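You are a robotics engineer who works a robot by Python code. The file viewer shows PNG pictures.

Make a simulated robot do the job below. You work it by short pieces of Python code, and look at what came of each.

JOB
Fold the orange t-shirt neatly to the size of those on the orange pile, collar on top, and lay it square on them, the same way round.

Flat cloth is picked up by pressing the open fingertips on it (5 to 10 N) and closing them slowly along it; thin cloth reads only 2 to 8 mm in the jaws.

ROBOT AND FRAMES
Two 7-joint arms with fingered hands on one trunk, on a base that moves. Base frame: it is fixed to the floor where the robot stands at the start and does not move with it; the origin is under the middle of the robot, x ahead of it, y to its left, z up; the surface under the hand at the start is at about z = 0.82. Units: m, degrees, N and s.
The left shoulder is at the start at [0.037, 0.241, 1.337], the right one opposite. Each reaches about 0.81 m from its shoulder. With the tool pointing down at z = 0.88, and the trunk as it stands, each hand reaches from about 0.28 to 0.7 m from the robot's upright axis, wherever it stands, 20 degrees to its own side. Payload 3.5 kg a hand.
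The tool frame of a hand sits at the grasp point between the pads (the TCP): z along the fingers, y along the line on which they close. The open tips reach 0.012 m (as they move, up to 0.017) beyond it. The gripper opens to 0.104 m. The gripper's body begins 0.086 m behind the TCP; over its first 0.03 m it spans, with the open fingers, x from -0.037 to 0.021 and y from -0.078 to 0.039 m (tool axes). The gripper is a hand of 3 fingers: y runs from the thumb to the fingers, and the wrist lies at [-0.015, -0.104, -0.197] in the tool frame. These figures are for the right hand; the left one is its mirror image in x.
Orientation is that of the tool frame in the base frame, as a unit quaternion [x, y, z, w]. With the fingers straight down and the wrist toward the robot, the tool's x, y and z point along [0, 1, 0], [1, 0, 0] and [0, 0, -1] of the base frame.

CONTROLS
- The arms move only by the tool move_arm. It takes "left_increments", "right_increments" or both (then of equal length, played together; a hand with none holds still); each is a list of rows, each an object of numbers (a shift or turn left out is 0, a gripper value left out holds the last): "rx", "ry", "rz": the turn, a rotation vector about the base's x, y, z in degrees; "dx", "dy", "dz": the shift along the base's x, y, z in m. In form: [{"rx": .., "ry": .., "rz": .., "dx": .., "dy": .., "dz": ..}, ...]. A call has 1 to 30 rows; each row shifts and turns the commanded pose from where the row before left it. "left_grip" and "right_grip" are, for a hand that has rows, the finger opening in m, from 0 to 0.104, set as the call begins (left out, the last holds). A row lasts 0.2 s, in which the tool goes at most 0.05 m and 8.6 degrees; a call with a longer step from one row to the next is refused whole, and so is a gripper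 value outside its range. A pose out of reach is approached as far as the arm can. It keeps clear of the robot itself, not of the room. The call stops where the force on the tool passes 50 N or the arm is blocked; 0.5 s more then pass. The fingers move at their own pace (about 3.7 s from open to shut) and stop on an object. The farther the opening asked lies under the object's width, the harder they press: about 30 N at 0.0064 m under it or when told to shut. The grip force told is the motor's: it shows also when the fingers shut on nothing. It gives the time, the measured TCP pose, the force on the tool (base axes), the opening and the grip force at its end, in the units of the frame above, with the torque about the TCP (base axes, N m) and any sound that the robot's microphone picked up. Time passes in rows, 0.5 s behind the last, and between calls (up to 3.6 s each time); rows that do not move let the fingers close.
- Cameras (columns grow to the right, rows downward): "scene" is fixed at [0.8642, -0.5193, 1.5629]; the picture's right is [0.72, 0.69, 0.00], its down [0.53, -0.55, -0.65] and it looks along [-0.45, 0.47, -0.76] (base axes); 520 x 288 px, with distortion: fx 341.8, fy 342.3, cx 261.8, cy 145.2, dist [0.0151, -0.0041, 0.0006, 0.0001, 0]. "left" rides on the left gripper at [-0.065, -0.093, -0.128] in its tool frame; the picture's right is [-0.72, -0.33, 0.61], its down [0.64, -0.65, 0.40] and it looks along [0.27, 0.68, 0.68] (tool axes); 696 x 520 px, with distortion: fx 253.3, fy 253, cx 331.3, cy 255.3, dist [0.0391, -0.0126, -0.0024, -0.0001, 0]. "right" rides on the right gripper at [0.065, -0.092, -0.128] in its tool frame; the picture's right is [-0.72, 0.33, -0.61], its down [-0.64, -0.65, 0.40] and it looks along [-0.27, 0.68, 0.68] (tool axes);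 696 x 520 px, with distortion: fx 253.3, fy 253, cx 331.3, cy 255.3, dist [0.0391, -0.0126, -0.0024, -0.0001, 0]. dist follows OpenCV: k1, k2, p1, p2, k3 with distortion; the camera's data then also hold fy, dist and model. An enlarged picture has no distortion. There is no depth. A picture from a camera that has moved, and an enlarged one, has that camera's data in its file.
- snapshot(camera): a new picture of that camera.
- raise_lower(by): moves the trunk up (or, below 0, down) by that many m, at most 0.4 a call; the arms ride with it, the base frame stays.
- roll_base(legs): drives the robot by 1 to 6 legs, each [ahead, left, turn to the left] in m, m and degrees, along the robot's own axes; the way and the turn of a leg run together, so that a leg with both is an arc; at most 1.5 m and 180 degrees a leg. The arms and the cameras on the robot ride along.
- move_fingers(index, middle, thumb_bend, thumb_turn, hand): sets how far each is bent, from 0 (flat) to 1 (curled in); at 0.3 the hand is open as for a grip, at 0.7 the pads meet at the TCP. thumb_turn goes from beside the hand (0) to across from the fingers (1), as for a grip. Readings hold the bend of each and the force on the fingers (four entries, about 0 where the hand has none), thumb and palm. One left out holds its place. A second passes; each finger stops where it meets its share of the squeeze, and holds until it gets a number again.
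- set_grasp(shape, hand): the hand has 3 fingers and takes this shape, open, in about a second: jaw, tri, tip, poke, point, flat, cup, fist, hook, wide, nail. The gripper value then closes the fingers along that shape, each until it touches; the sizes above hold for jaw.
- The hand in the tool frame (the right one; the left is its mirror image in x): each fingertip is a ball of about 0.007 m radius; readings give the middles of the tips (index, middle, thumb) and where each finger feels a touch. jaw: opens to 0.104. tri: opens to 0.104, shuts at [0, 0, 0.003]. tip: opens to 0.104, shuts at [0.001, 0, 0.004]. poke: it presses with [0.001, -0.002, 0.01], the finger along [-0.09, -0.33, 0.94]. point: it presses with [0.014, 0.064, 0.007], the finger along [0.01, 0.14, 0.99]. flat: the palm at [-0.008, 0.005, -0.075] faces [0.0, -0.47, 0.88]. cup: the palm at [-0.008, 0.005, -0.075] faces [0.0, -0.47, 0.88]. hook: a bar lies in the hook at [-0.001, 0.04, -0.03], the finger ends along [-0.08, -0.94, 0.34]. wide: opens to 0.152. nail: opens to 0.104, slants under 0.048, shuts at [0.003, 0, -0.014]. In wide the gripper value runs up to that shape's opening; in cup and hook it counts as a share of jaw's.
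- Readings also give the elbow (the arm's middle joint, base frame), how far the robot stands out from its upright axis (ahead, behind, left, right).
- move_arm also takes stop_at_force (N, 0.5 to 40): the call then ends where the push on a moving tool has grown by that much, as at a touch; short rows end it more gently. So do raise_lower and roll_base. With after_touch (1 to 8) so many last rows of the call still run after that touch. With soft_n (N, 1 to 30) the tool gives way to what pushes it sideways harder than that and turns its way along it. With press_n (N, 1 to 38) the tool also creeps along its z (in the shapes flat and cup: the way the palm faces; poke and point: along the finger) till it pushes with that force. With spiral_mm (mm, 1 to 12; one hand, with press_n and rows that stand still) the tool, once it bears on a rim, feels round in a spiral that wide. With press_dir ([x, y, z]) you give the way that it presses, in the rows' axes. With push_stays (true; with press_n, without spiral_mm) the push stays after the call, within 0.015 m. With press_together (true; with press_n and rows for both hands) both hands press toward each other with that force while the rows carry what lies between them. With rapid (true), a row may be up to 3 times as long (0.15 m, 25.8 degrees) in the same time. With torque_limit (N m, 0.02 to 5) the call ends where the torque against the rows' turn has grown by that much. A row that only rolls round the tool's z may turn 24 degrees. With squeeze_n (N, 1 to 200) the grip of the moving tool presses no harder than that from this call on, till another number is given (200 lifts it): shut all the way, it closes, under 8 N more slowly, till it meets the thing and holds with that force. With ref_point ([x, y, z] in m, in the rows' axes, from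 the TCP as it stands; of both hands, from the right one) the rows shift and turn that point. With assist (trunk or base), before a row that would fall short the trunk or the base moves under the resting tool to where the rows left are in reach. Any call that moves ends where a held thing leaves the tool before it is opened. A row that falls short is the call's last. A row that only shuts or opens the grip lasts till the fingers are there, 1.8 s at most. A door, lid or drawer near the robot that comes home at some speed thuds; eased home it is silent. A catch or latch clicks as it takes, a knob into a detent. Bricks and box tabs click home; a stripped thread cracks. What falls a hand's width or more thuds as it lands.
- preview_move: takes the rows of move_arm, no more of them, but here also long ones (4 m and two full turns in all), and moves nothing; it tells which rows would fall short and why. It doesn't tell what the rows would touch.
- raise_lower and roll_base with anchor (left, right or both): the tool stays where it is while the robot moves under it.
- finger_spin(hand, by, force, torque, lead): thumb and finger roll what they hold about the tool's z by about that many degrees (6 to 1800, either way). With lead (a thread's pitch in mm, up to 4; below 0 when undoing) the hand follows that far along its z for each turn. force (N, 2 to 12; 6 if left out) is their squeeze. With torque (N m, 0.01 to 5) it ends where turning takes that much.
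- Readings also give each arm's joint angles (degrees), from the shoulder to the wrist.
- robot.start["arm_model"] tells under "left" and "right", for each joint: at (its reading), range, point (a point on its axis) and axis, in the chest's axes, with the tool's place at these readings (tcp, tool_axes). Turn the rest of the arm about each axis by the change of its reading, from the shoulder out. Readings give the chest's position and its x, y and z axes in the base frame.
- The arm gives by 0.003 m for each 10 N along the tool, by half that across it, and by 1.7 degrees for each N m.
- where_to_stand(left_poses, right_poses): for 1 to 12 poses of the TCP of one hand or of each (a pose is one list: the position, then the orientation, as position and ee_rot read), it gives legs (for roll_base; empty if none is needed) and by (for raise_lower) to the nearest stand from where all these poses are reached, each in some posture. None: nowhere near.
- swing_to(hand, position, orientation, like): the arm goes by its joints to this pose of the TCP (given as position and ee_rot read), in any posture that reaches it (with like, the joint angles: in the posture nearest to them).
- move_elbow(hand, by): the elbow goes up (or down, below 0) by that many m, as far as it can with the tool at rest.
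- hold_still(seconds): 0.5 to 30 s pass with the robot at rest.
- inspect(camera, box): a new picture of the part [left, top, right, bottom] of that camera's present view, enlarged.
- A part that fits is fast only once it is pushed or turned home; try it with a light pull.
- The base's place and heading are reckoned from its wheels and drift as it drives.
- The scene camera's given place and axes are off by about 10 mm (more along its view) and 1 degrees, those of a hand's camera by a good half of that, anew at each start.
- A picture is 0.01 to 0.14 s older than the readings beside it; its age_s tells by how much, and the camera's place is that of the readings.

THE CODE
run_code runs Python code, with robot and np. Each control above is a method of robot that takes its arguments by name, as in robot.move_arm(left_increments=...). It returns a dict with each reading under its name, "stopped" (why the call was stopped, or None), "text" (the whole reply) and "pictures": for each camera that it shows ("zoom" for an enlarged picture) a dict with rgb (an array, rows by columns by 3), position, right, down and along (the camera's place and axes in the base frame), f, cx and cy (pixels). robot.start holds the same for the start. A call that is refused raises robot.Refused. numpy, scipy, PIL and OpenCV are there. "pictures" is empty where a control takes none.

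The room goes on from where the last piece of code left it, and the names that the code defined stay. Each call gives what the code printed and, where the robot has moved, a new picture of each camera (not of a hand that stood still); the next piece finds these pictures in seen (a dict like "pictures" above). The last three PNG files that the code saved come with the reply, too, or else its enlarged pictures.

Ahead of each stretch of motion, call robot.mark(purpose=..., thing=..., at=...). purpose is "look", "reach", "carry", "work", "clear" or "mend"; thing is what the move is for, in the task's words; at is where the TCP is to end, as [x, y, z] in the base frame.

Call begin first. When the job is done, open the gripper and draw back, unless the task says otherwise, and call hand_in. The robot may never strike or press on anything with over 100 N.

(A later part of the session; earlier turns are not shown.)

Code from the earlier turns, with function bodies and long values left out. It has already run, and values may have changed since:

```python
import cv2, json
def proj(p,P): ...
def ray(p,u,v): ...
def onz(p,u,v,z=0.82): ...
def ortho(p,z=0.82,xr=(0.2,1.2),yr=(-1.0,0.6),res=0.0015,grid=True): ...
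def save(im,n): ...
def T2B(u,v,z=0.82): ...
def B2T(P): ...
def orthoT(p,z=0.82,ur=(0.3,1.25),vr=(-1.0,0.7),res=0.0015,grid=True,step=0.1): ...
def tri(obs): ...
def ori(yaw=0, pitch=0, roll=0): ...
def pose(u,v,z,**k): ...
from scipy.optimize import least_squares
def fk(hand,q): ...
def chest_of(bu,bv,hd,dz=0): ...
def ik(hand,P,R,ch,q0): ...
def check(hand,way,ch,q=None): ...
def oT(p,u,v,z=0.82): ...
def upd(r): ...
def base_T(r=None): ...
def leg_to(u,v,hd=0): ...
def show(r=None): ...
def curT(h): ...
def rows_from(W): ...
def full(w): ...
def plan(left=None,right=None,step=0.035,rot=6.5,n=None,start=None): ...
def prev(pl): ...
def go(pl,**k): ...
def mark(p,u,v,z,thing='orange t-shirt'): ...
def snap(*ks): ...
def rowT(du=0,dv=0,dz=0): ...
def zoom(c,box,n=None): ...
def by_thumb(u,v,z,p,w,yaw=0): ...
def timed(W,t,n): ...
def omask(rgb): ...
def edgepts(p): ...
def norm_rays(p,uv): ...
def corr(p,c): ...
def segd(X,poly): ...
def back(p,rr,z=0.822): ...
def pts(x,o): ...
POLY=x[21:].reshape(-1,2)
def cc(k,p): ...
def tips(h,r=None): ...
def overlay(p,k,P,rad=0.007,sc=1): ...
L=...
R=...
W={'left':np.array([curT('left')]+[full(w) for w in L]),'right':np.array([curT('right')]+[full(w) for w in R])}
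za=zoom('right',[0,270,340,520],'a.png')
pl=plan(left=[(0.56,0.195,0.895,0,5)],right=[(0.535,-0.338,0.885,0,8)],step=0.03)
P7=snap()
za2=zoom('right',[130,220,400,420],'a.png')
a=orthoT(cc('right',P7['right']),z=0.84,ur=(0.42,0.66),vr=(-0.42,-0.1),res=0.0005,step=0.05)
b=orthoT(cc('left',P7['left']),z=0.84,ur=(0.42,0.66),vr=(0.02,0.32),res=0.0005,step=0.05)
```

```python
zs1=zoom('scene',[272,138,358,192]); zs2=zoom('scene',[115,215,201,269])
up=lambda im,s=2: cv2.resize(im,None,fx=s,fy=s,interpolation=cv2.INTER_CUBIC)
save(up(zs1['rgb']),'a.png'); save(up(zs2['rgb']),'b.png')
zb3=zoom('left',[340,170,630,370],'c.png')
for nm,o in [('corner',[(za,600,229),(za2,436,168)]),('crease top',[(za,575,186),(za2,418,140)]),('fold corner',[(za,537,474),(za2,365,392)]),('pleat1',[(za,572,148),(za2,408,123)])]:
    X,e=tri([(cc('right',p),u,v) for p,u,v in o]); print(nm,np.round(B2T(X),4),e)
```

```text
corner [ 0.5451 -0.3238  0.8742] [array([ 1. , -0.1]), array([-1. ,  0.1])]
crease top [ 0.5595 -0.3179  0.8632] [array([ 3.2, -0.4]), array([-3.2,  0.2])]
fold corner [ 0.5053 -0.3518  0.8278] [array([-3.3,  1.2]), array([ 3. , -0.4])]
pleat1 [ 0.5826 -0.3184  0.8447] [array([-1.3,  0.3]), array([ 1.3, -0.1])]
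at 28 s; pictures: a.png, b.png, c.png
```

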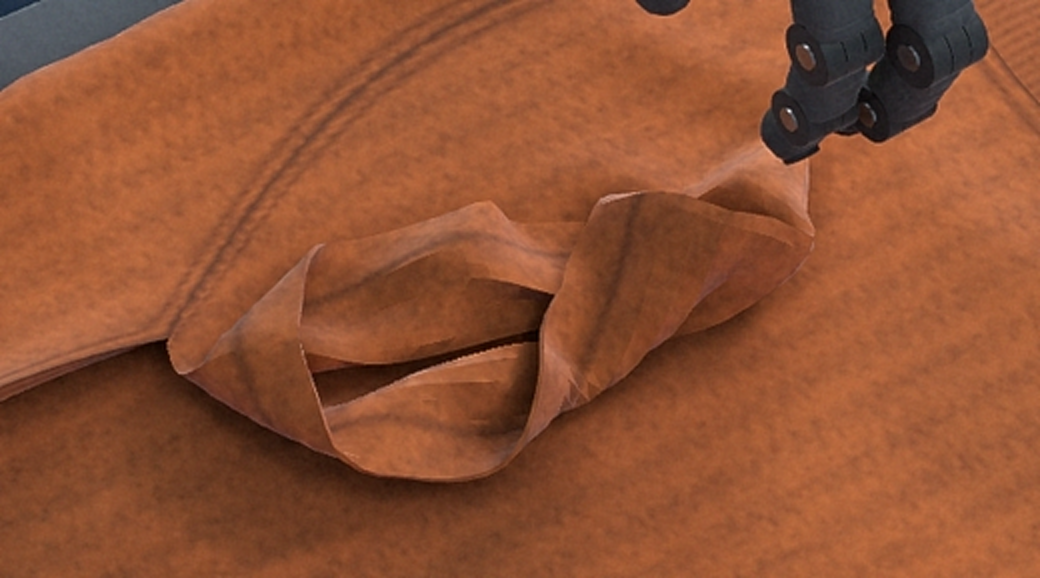

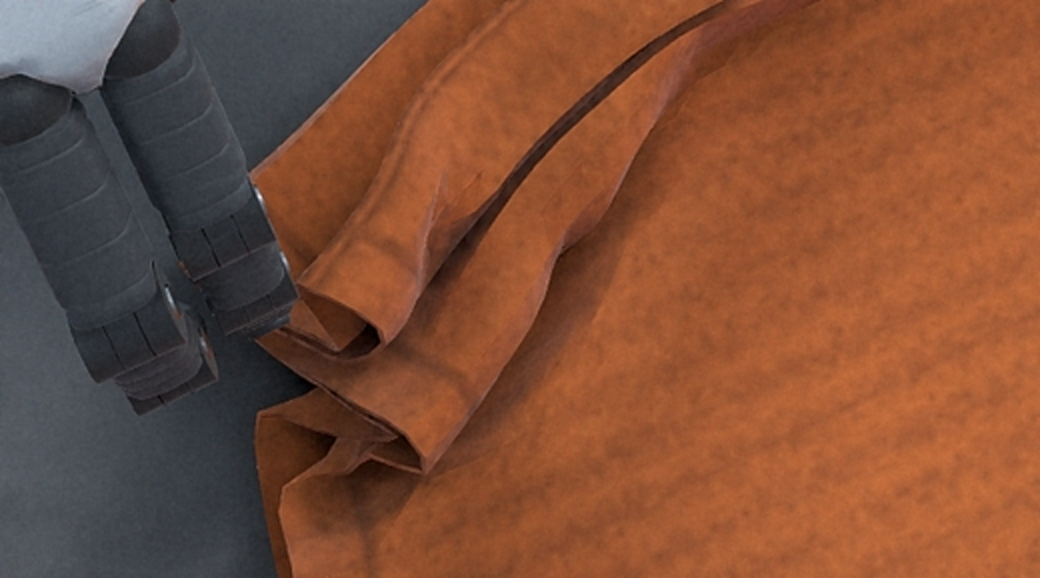

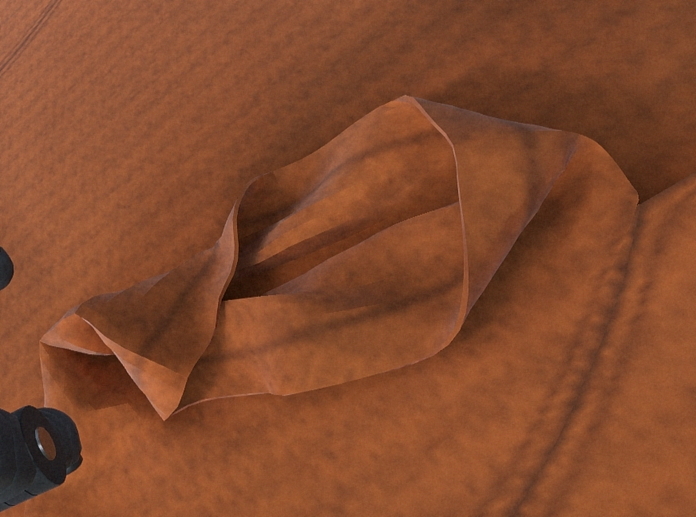

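```python
def T3(name,*o):
    X,e=tri([(cc(k,p),u,v) for k,p,u,v in o]); print(name,np.round(B2T(X),4),[list(a) for a in e]); return B2T(X)
T3('tip',('left',zb3,165,419),('scene',zs1,598/2,200/2))
T3('tip alt',('left',zb3,165,419),('scene',zs1,645/2,192/2))
T3('top crease',('left',zb3,42,343),('scene',zs1,812/2,238/2))
T3('top crease2',('left',zb3,78,314),('scene',zs1,812/2,238/2))
T3('lower corner',('left',zb3,462,335),('scene',zs1,320/2,245/2))
T3('far lip a',('left',zb3,406,96),('scene',zs1,365/2,472/2))
T3('far lip b',('left',zb3,247,183),('scene',zs1,505/2,465/2))
T3('lip c',('left',zb3,222,300),('scene',zs1,543/2,325/2))
T3('near lip',('left',zb3,278,394),('scene',zs1,490/2,202/2))
T3('armpit',('left',zb3,638,204),('scene',zs1,167/2,340/2))
T3('hem corner',('right',za2,436,168),('scene',zs2,298/2,285/2),('right',za,600,229))
T3('hem crease',('right',za2,418,140),('scene',zs2,385/2,343/2),('right',za,575,186))
T3('pleat',('right',za2,408,123),('scene',zs2,425/2,472/2),('right',za,572,148))
T3('pleat2',('right',za2,470,160),('scene',zs2,283/2,490/2));
```

```text
tip [0.5459 0.1792 0.832 ] [[np.float64(9.8), np.float64(-1.5)], [np.float64(5.5), np.float64(-2.3)]]
tip alt [0.5491 0.1851 0.8312] [[np.float64(-9.1), np.float64(1.2)], [np.float64(-5.1), np.float64(2.2)]]
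top crease [0.59   0.205  0.8451] [[np.float64(-2.0), np.float64(0.4)], [np.float64(-1.2), np.float64(0.9)]]
top crease2 [0.592  0.1942 0.8486] [[np.float64(-22.6), np.float64(4.1)], [np.float64(-14.8), np.float64(7.9)]]
lower corner [0.5221 0.1062 0.8328] [[np.float64(-3.9), np.float64(0.1)], [np.float64(-1.5), np.float64(0.0)]]
far lip a [0.5863 0.0702 0.8396] [[np.float64(-17.9), np.float64(3.9)], [np.float64(-9.6), np.float64(0.1)]]
far lip b [0.5998 0.1119 0.8301] [[np.float64(10.4), np.float64(-2.2)], [np.float64(7.1), np.float64(-1.5)]]
lip c [0.5697 0.1442 0.8293] [[np.float64(7.5), np.float64(-1.2)], [np.float64(4.6), np.float64(-1.3)]]
near lip [0.5338 0.1502 0.8345] [[np.float64(-1.8), np.float64(0.1)], [np.float64(-0.8), np.float64(0.2)]]
armpit [0.5264 0.0583 0.831 ] [[np.float64(-4.4), np.float64(0.4)], [np.float64(-1.4), np.float64(-0.2)]]
hem corner [ 0.5514 -0.3266  0.8665] [[np.float64(-2.3), np.float64(3.0)], [np.float64(-3.9), np.float64(-0.5)], [np.float64(-1.4), np.float64(-7.1)]]
hem crease [ 0.5656 -0.3186  0.8561] [[np.float64(-7.3), np.float64(-0.3)], [np.float64(-9.8), np.float64(1.3)], [np.float64(-1.6), np.float64(-7.7)]]
pleat [ 0.5874 -0.3194  0.8393] [[np.float64(-0.0), np.float64(0.6)], [np.float64(-3.7), np.float64(0.5)], [np.float64(-2.9), np.float64(-3.0)]]
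pleat2 [ 0.5827 -0.3427  0.8495] [[np.float64(-0.7), np.float64(-0.5)], [np.float64(-0.7), np.float64(0.1)]]
at 28 s; pictures: none, as the robot has not moved
```

```python
pl=plan(left=[(0.559,0.176,0.872,-85,0)],right=[(0.552,-0.312,0.885,30,8)],rot=8)
prev(pl)
if 'every row' in robot.preview_move(**pl)['text']:
    r=go(pl,left_grip=0.028)
    P8=snap()
    za4=zoom('right',[200,220,420,400],'a.png'); zb4=zoom('left',[250,220,490,400],'b.png')
    zs3=zoom('scene',[280,138,366,192]); save(up(zs3['rgb']),'c.png')
    print(np.round(B2T(tips('left')),4),np.round(B2T(tips('right')),4))
```

```text
12 rows; every row is in reach
left fingertips at the last pose, as now bent (base frame): [[0.576, -0.01, 0.868], [0.592, -0.013, 0.868], [0.592, 0.043, 0.869]]
right fingertips at the last pose, as now bent (base frame): [[0.47, -0.44, 0.884], [0.474, -0.456, 0.884], [0.418, -0.459, 0.878]]
t 30.8 stopped None base [ 0.0566 -0.091  -0.1   ]
left [0.5599 0.1753 0.8721] yaw/roll/pitch [-84.9   0.1  -0.2] F [ 0.1 -0.1  0.2] w 0.026 gf 0.1 ff [0.0, 0.0, 0.0, 0.0, 0.0, 0.0] q [ 48.  28. -42.  43.  86. -73. -92.]
right [ 0.5523 -0.3126  0.8847] yaw/roll/pitch [29.9  0.1  7.6] F [ 0.  -0.4  0.2] w 0.0407 gf 0.0 ff [0.0, 0.0, 0.0, 0.1, 0.1, 0.0] q [ 23.  39. -39.  90.  44. -40.  -1.]
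[[0.5552 0.1541 0.8679]
 [0.5732 0.1554 0.8676]
 [0.5585 0.1958 0.8694]] [[ 0.5734 -0.2938  0.8849]
 [ 0.5811 -0.3075  0.8843]
 [ 0.5282 -0.3263  0.8777]]
at 31 s; pictures: scene, right, left, a.png, b.png, c.png
```

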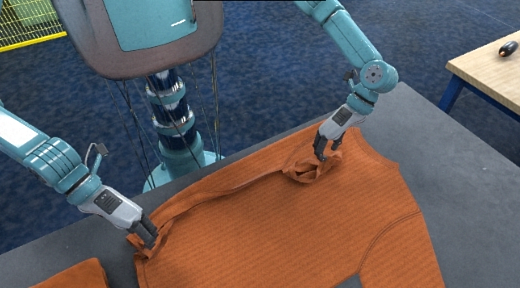

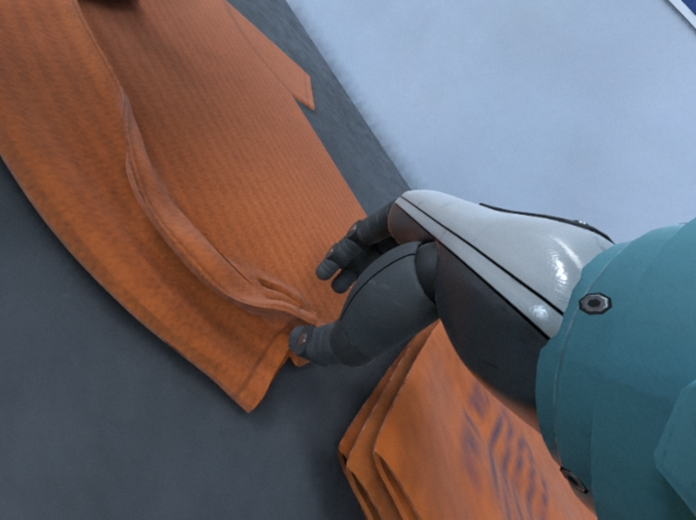

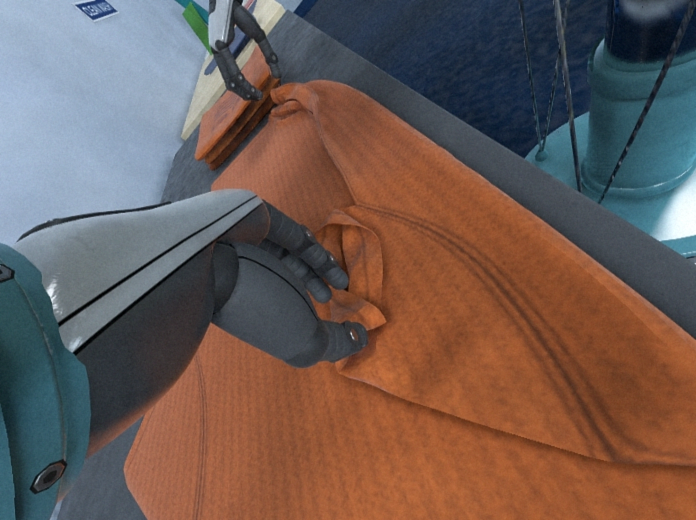

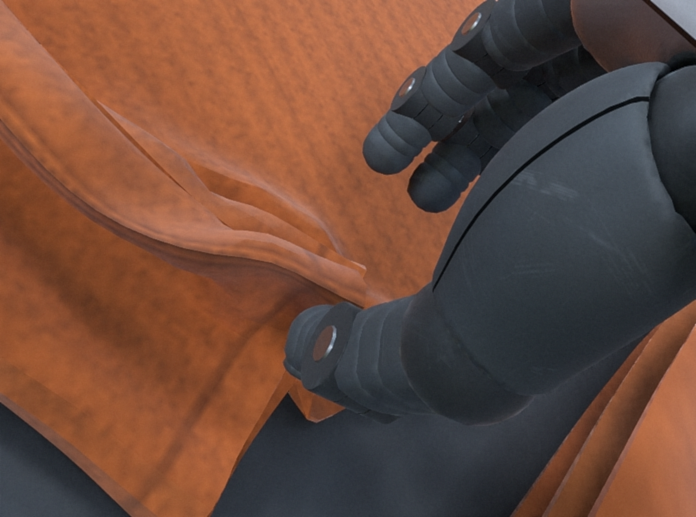

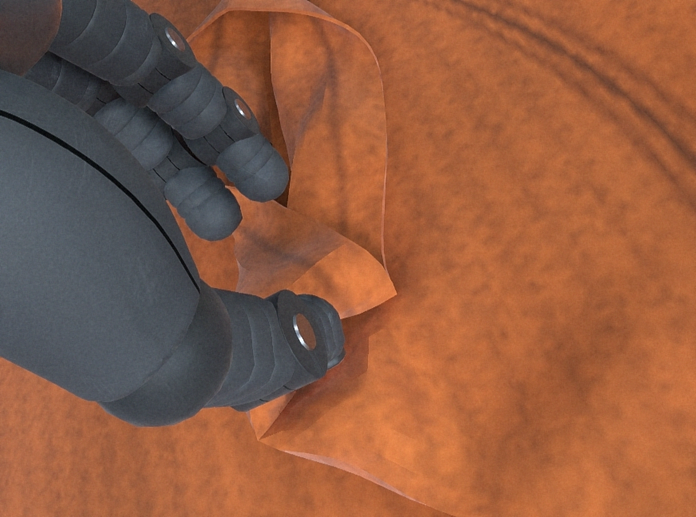

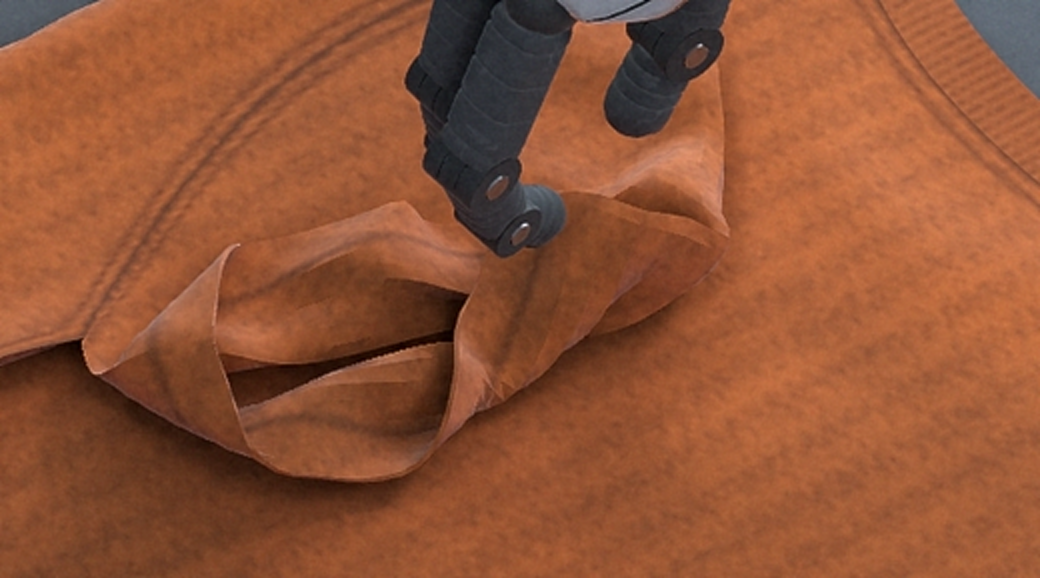

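```python
T3('tip',('left',zb3,165,419),('left',zb4,396,294))
T3('tip ridge',('left',zb3,183,376),('left',zb4,347,240))
T3('top crease',('left',zb3,42,343),('left',zb4,258,440))
T3('lip c',('left',zb3,222,300),('left',zb4,288,208))
T3('flap under',('left',zb3,90,408),('left',zb4,368,362))
zl=zoom('left',[190,30,350,150],'a.png')
print(np.round(proj(cc('left',zl),T2B(0.551,-0.3266,0.8665))))
```

```text
tip [0.5483 0.1824 0.8307] [[np.float64(-0.4), np.float64(-1.0)], [np.float64(1.2), np.float64(-0.3)]]
tip ridge [0.5506 0.1681 0.8419] [[np.float64(-0.6), np.float64(-1.3)], [np.float64(1.5), np.float64(-0.4)]]
top crease [0.5897 0.2038 0.8464] [[np.float64(-1.2), np.float64(-2.3)], [np.float64(3.6), np.float64(-0.6)]]
lip c [0.566  0.1458 0.8371] [[np.float64(0.1), np.float64(0.2)], [np.float64(-0.2), np.float64(-0.1)]]
flap under [0.5579 0.1988 0.8436] [[np.float64(0.7), np.float64(1.4)], [np.float64(-2.1), np.float64(0.1)]]
[363. 249.]
at 31 s; pictures: a.png
```

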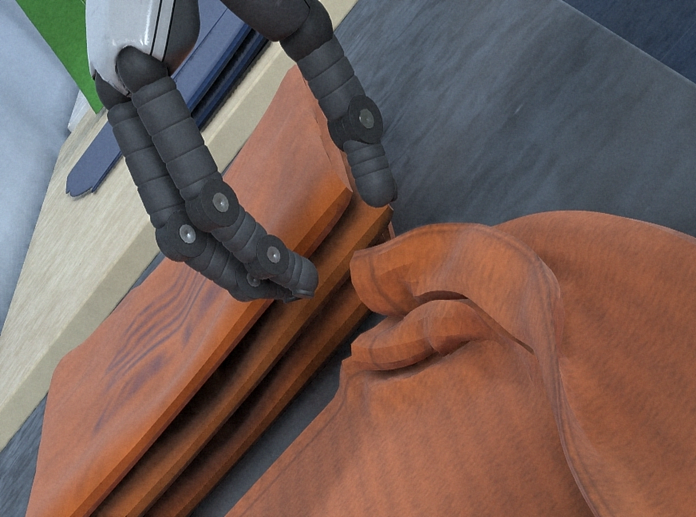

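```python
pl=plan(left=[(0.559,0.173,0.843,-85,0)],right=[(0.553,-0.313,0.8595,30,3)],step=0.012)
r=go(pl)
zoom('left',[230,50,330,125],'a.png'); zoom('left',[250,220,490,400],'b.png'); zoom('right',[200,220,420,400],'c.png');
```

```text
t 32.1 stopped None base [ 0.0566 -0.091  -0.1   ]
left [0.5592 0.1732 0.843 ] yaw/roll/pitch [-84.8   0.1  -0.2] F [-0.2  0.   0.5] w 0.026 gf 0.1 ff [0.0, 0.0, 0.0, 0.1, 0.0, 0.0] q [  49.   23.  -42.   31.   86.  -71. -100.]
right [ 0.5531 -0.3134  0.8599] yaw/roll/pitch [30.1 -0.3  3.4] F [-0.2 -0.3  0.5] w 0.0407 gf 0.1 ff [0.1, 0.0, 0.0, 0.0, 0.0, 0.1] q [ 26.  36. -41.  84.  44. -42.  -3.]
at 32 s; pictures: scene, right, left, a.png, b.png, c.png
```

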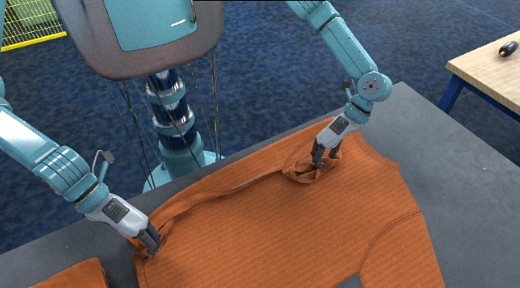

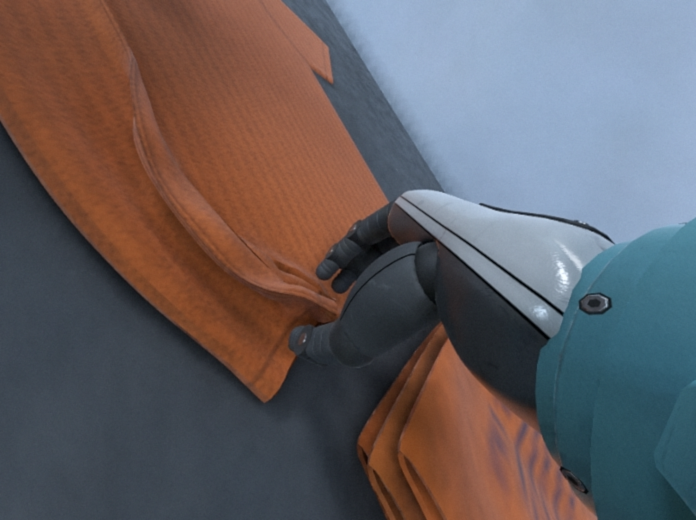

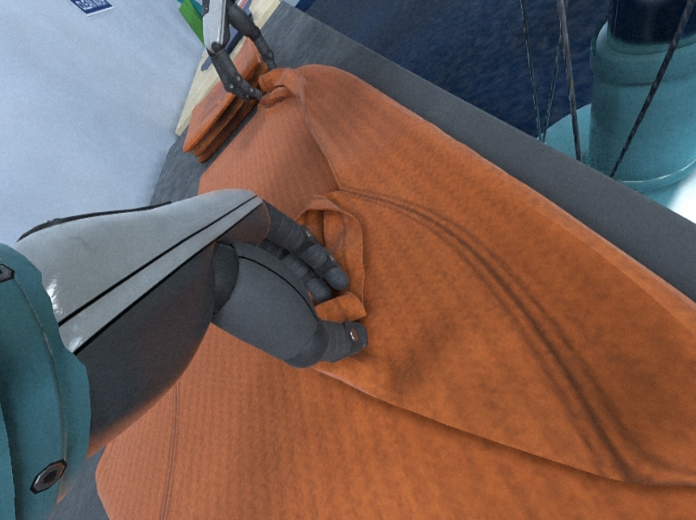

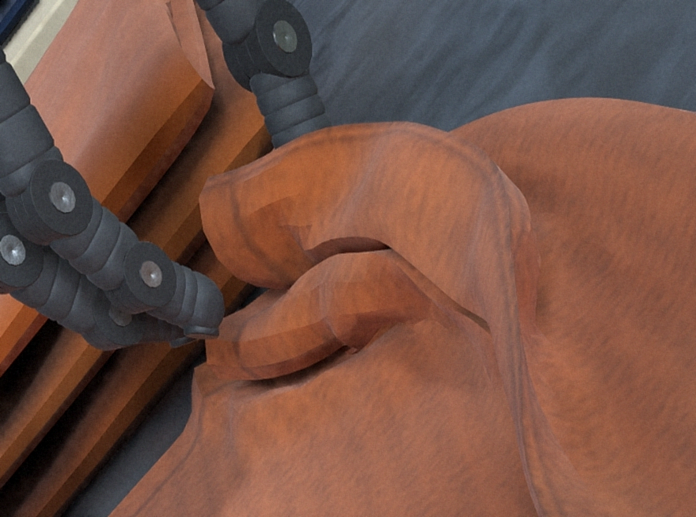

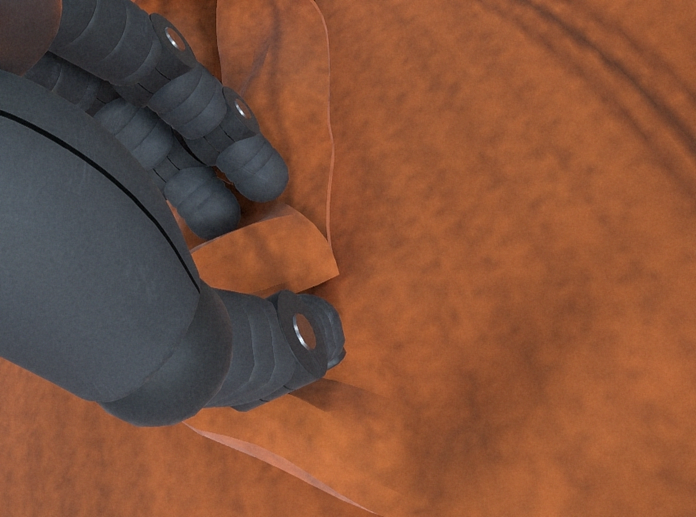

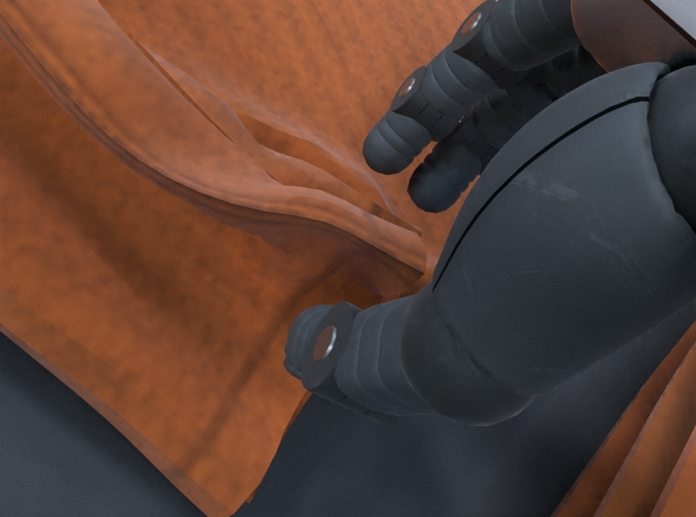

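```python
L=[rowT(0.0005,0.002,0)]*3+[rowT()]*5
R=[rowT(-0.0005,0.001,0)]*3+[rowT()]*5
r=go(dict(left_increments=L,right_increments=R),left_grip=0.0,right_grip=0.0)
zoom('left',[230,50,330,125],'a.png'); zoom('left',[250,220,490,400],'b.png'); zoom('right',[200,220,420,400],'c.png');
```

```text
t 34.2 stopped None base [ 0.0566 -0.091  -0.1   ]
left [0.5603 0.179  0.8427] yaw/roll/pitch [-84.8   0.1  -0.2] F [ 0.  -0.5  0.5] w 0.0 gf 30.5 ff [0.0, 0.0, 0.1, 0.1, 0.0, 0.0] q [  50.   23.  -41.   28.   86.  -72. -102.]
right [ 0.5515 -0.3102  0.86  ] yaw/roll/pitch [30.1 -0.3  3.4] F [-0.4 -0.   0. ] w 0.0 gf 26.4 ff [0.0, 0.0, 0.1, 0.1, 0.0, 0.0] q [ 25.  36. -41.  84.  43. -42.  -2.]
at 35 s; pictures: scene, right, left, a.png, b.png, c.png
```

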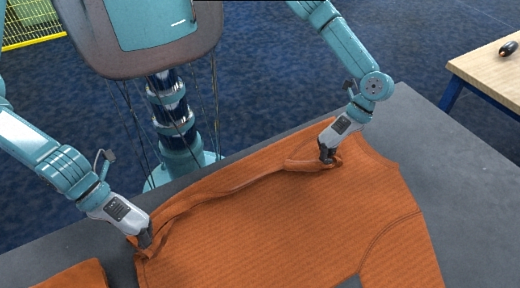

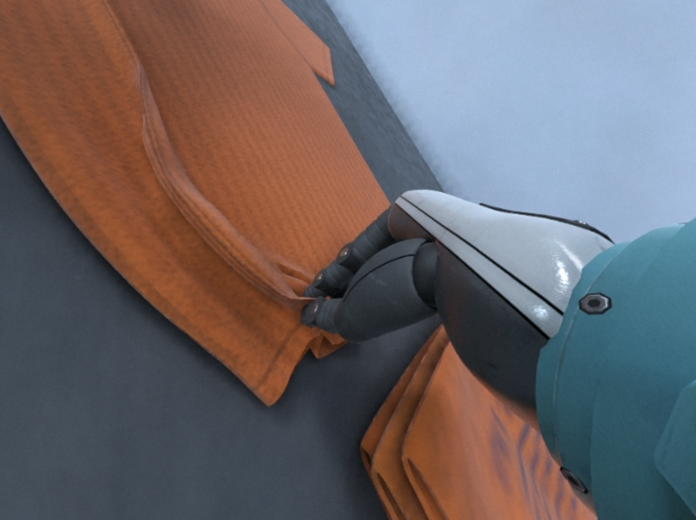

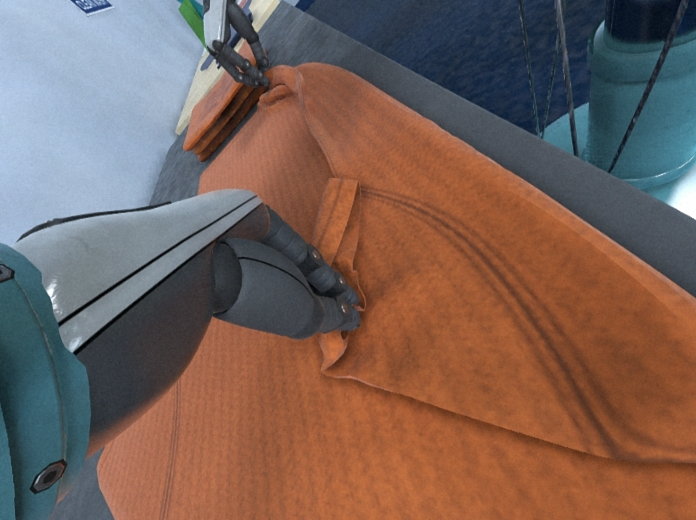

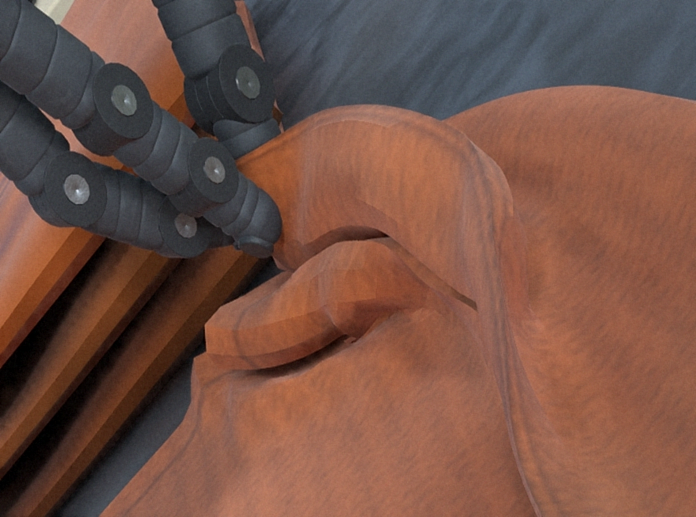

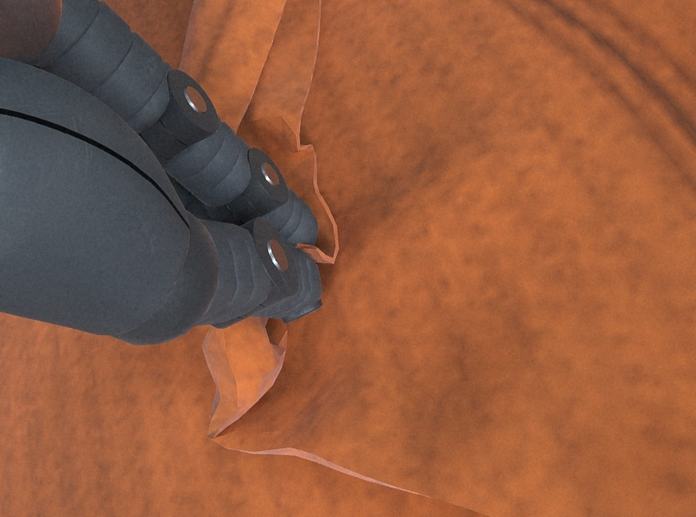

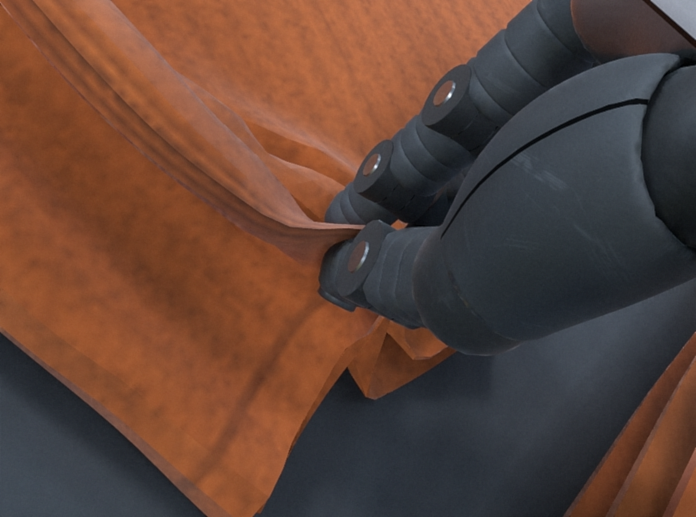

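```python
mark('mend',0.47,0.178,0.985)
pl=plan(left=[(0.55,0.179,0.90,-72,0),(0.48,0.178,0.985,-35,0)],right=[(0.525,-0.316,0.895,24,0),(0.44,-0.328,0.915,8,-5)],step=0.025)
prev(pl)
if 'every row' in robot.preview_move(**pl)['text']:
    r=go(pl)
    zoom('scene',[100,80,420,288],'b.png');
```

```text
10 rows; every row is in reach
left fingertips at the last pose, as now bent (base frame): [[0.508, 0.034, 0.981], [0.52, 0.046, 0.981], [0.506, 0.046, 0.981]]
right fingertips at the last pose, as now bent (base frame): [[0.335, -0.43, 0.91], [0.329, -0.447, 0.912], [0.322, -0.434, 0.912]]
t 37.0 stopped None base [ 0.0566 -0.091  -0.1   ]
left [0.4801 0.1786 0.9847] yaw/roll/pitch [-35.4  -0.    0.1] F [ 1.1  0.  -0.3] w 0.0 gf 29.6 ff [0.1, 0.0, 0.0, 0.1, 0.0, 0.1] q [ 21.  59. -33. 114.  58. -55.   2.]
right [ 0.4396 -0.3275  0.9148] yaw/roll/pitch [ 8.  -0.2 -5. ] F [ 0.2  0.4 -0.5] w 0.0 gf 30.2 ff [0.1, 0.1, 0.0, 0.0, 0.0, 0.1] q [  9.  44. -32. 119.  21. -70.  37.]
at 38 s; pictures: scene, right, left, b.png
```

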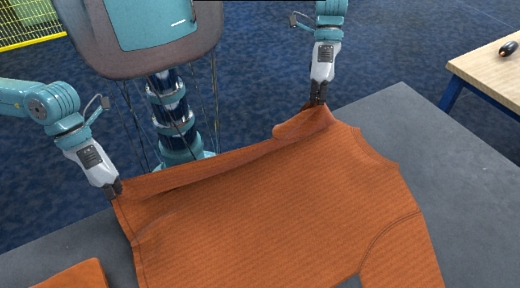

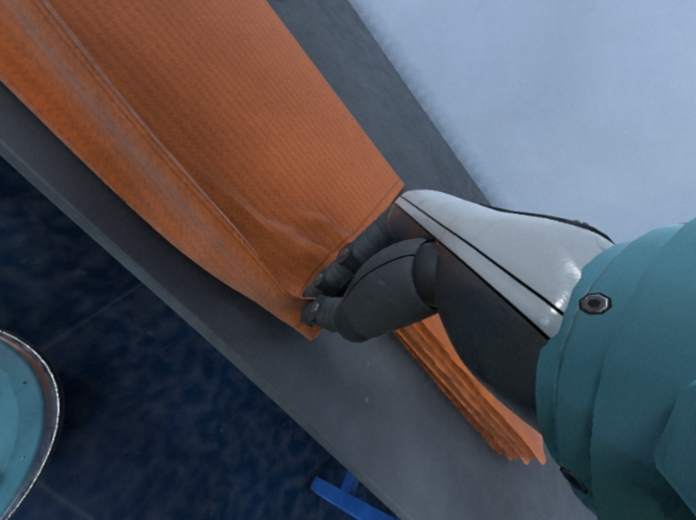

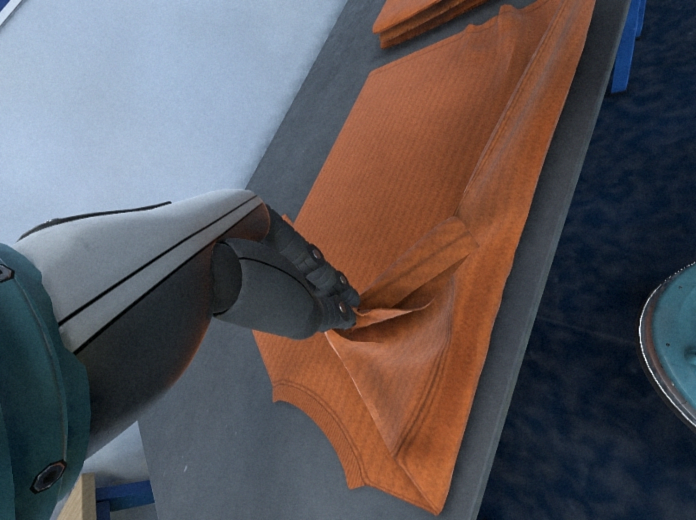

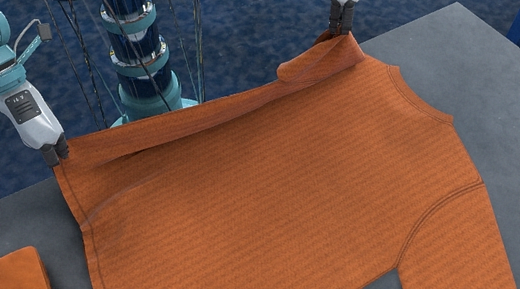

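```python
pl=plan(left=[(0.405,0.178,0.995,-20,0)],right=[(0.35,-0.335,0.875,0,-8)],step=0.022)
prev(pl)
if 'every row' in robot.preview_move(**pl)['text']:
    r=go(pl)
    P9=snap()
    save(orthoT(cc('scene',P9['scene']),z=0.823,ur=(0.3,0.95),vr=(-0.45,0.4),res=0.0008,step=0.05),'a.png')
    zoom('left',[290,170,520,420],'b.png'); zoom('scene',[220,60,360,170],'c.png')
```

```text
6 rows; every row is in reach
left fingertips at the last pose, as now bent (base frame): [[0.436, 0.053, 0.991], [0.445, 0.068, 0.991], [0.435, 0.065, 0.991]]
right fingertips at the last pose, as now bent (base frame): [[0.247, -0.413, 0.87], [0.239, -0.428, 0.872], [0.236, -0.415, 0.873]]
t 42.2 stopped None base [ 0.0566 -0.091  -0.1   ]
left [0.4053 0.1779 0.9952] yaw/roll/pitch [-19.7   0.1   0.1] F [ 0.1 -0.6  0.2] w 0.0 gf 30.0 ff [0.0, 0.0, 0.0, 0.0, 0.0, 0.0] q [  2.  69. -26. 135.  36. -57.  37.]
right [ 0.3503 -0.335   0.8748] yaw/roll/pitch [ 0.3  0.2 -8.2] F [ 0.2  0.5 -0.3] w 0.0 gf 30.2 ff [0.1, 0.1, 0.0, 0.0, 0.0, 0.0] q [ -9.  46. -31. 126.   9. -69.  49.]
at 43 s; pictures: scene, right, left, a.png, b.png, c.png
```

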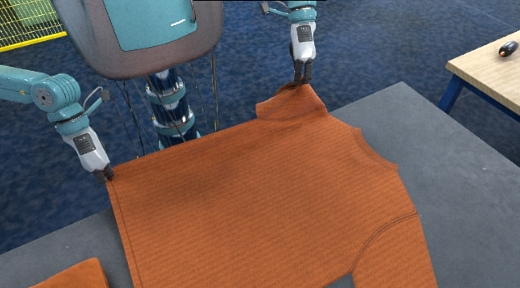

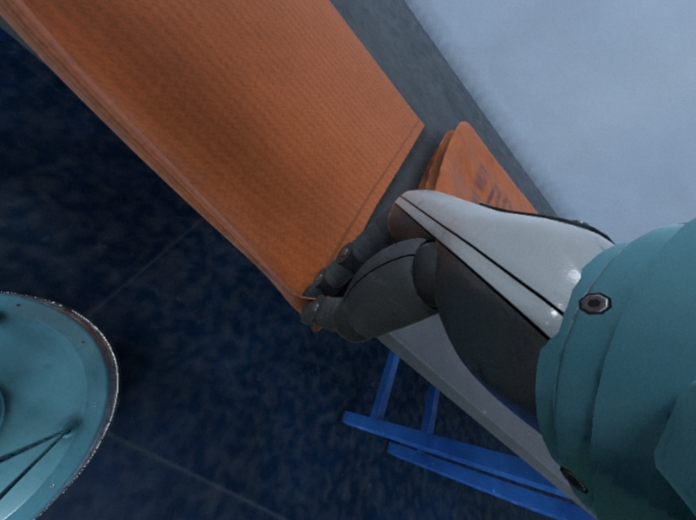

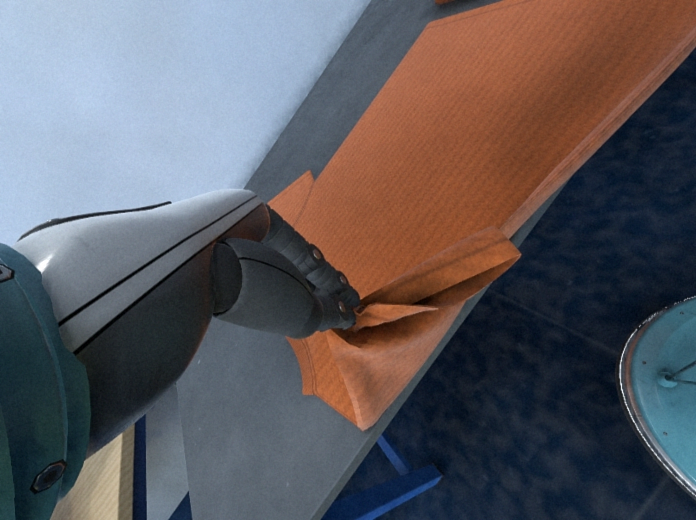

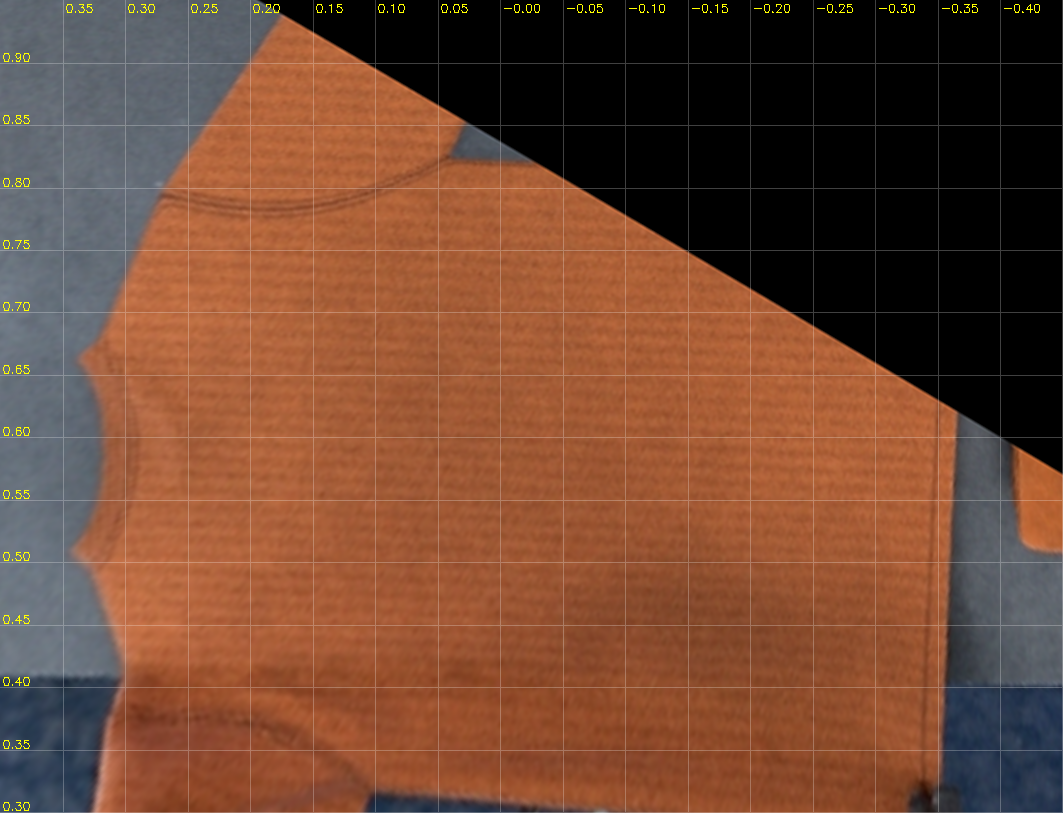

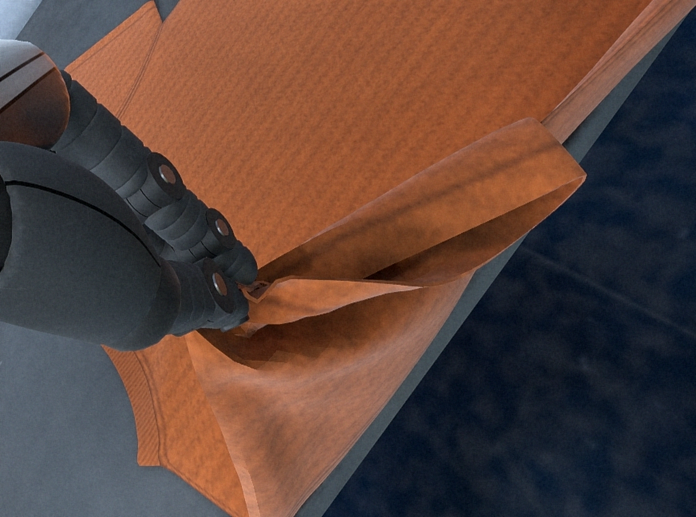

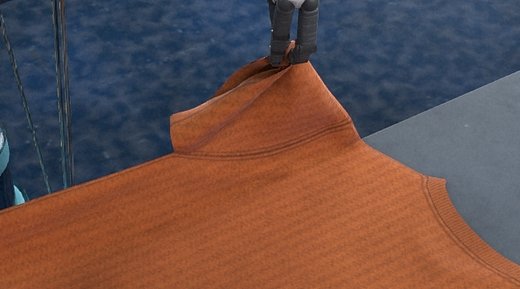

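```python
C0=np.array([0.772,0.0])
def place(x,P): 
    c,s=np.cos(x[2]),np.sin(x[2]); d=np.asarray(P)-C0
    return np.stack([x[0]+c*d[...,0]-s*d[...,1],x[1]+s*d[...,0]+c*d[...,1]],-1)
def fitpose(PP,x0,segs=(0,1,6,7,8,9,10,11,12),umin=0.5):
    Xs=[];Sg=[]
    for k,p in PP.items():
        X,sg=back(cc(k,p),norm_rays(p,edgepts(p))); ok=(X[:,0]>umin)&np.isfinite(sg)&(sg>0); Xs.append(X[ok]);Sg.append(sg[ok])
    X=np.vstack(Xs);sg=np.concatenate(Sg); x=np.array(x0,float)
    for gate in (0.02,0.01,0.005):
        s,t=segd(X,place(x,POLY)); c=np.where((t>0.08)&(t<0.92),np.abs(s),9); m=np.ones(c.shape[1],bool); m[list(segs)]=False; c[:,m]=9
        j=c.argmin(1); i=np.where(c.min(1)<gate)[0]
        so=least_squares(lambda x:segd(X[i],place(x,POLY))[0][np.arange(len(i)),j[i]]/(sg[i]*0.6+0.0005),x,loss='soft_l1'); x=so.x
    print('pose',np.round(x[:2],4),np.round(np.degrees(x[2]),2),len(i),np.round(np.sqrt(np.mean(so.fun**2)),2)); return x
for k in P9: fitpose({k:P9[k]},[0.572,-0.01,0.035])
XP=fitpose(P9,[0.572,-0.01,0.035]); print(np.round(place(XP,POLY),3))
```

```text
pose [ 0.5706 -0.0166] -1.83 75 0.33
pose [ 0.5728 -0.0119] -2.2 69 0.22
pose [ 0.5735 -0.0111] -1.9 55 0.33
pose [ 0.5722 -0.0113] -2.09 193 0.46
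[[ 0.507  0.34 ]
 [ 0.492  0.328]
 [ 0.37   0.289]
 [ 0.196  0.19 ]
 [ 0.279  0.045]
 [ 0.327  0.064]
 [ 0.309 -0.354]
 [ 0.806 -0.374]
 [ 0.823  0.04 ]
 [ 0.879  0.023]
 [ 0.969  0.151]
 [ 0.795  0.272]
 [ 0.685  0.318]
 [ 0.668  0.334]]
at 43 s; pictures: none, as the robot has not moved
```

```python
mark('work',0.64,0.172,0.852)
L=[(0.47,0.177,1.005,-8,-4),(0.56,0.175,0.975,4,-10),(0.62,0.173,0.91,10,-14),(0.638,0.172,0.853,10,-15)]
R=[(0.40,-0.337,0.905,0,-15),(0.45,-0.339,0.905,-2,-23),(0.49,-0.341,0.878,-2,-30),(0.505,-0.342,0.848,-2,-35)]
pl=plan(left=L,right=R,step=0.026)
prev(pl)
if 'every row' in robot.preview_move(**pl)['text']:
    r=go(pl)
    P10=snap()
    save(orthoT(cc('scene',P10['scene']),z=0.826,ur=(0.35,0.95),vr=(-0.45,0.4),res=0.0008,step=0.05),'a.png')
    zoom('scene',[100,100,420,288],'b.png')
```

```text
13 rows; every row is in reach
left fingertips at the last pose, as now bent (base frame): [[0.661, -0.017, 0.849], [0.662, 0.001, 0.849], [0.655, -0.008, 0.852]]
right fingertips at the last pose, as now bent (base frame): [[0.392, -0.462, 0.843], [0.385, -0.477, 0.846], [0.383, -0.464, 0.85]]
t 46.1 stopped None base [ 0.0566 -0.091  -0.1   ]
left [0.6376 0.1719 0.8531] yaw/roll/pitch [ 10.   -0.4 -15. ] F [-0.9  1.6  0.4] w 0.0 gf 30.3 ff [0.0, 0.0, 0.0, 0.0, 0.0, 0.0] q [ 50.  16. -39.  40.  30. -57.  24.]
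right [ 0.505  -0.3424  0.8479] yaw/roll/pitch [ -2.2   0.3 -34.9] F [-0.4 -0.  -0.7] w 0.0 gf 30.2 ff [0.0, 0.1, 0.0, 0.0, 0.1, 0.0] q [ 36.  23. -36.  66.  36. -84.  22.]
at 46 s; pictures: scene, right, left, a.png, b.png
```

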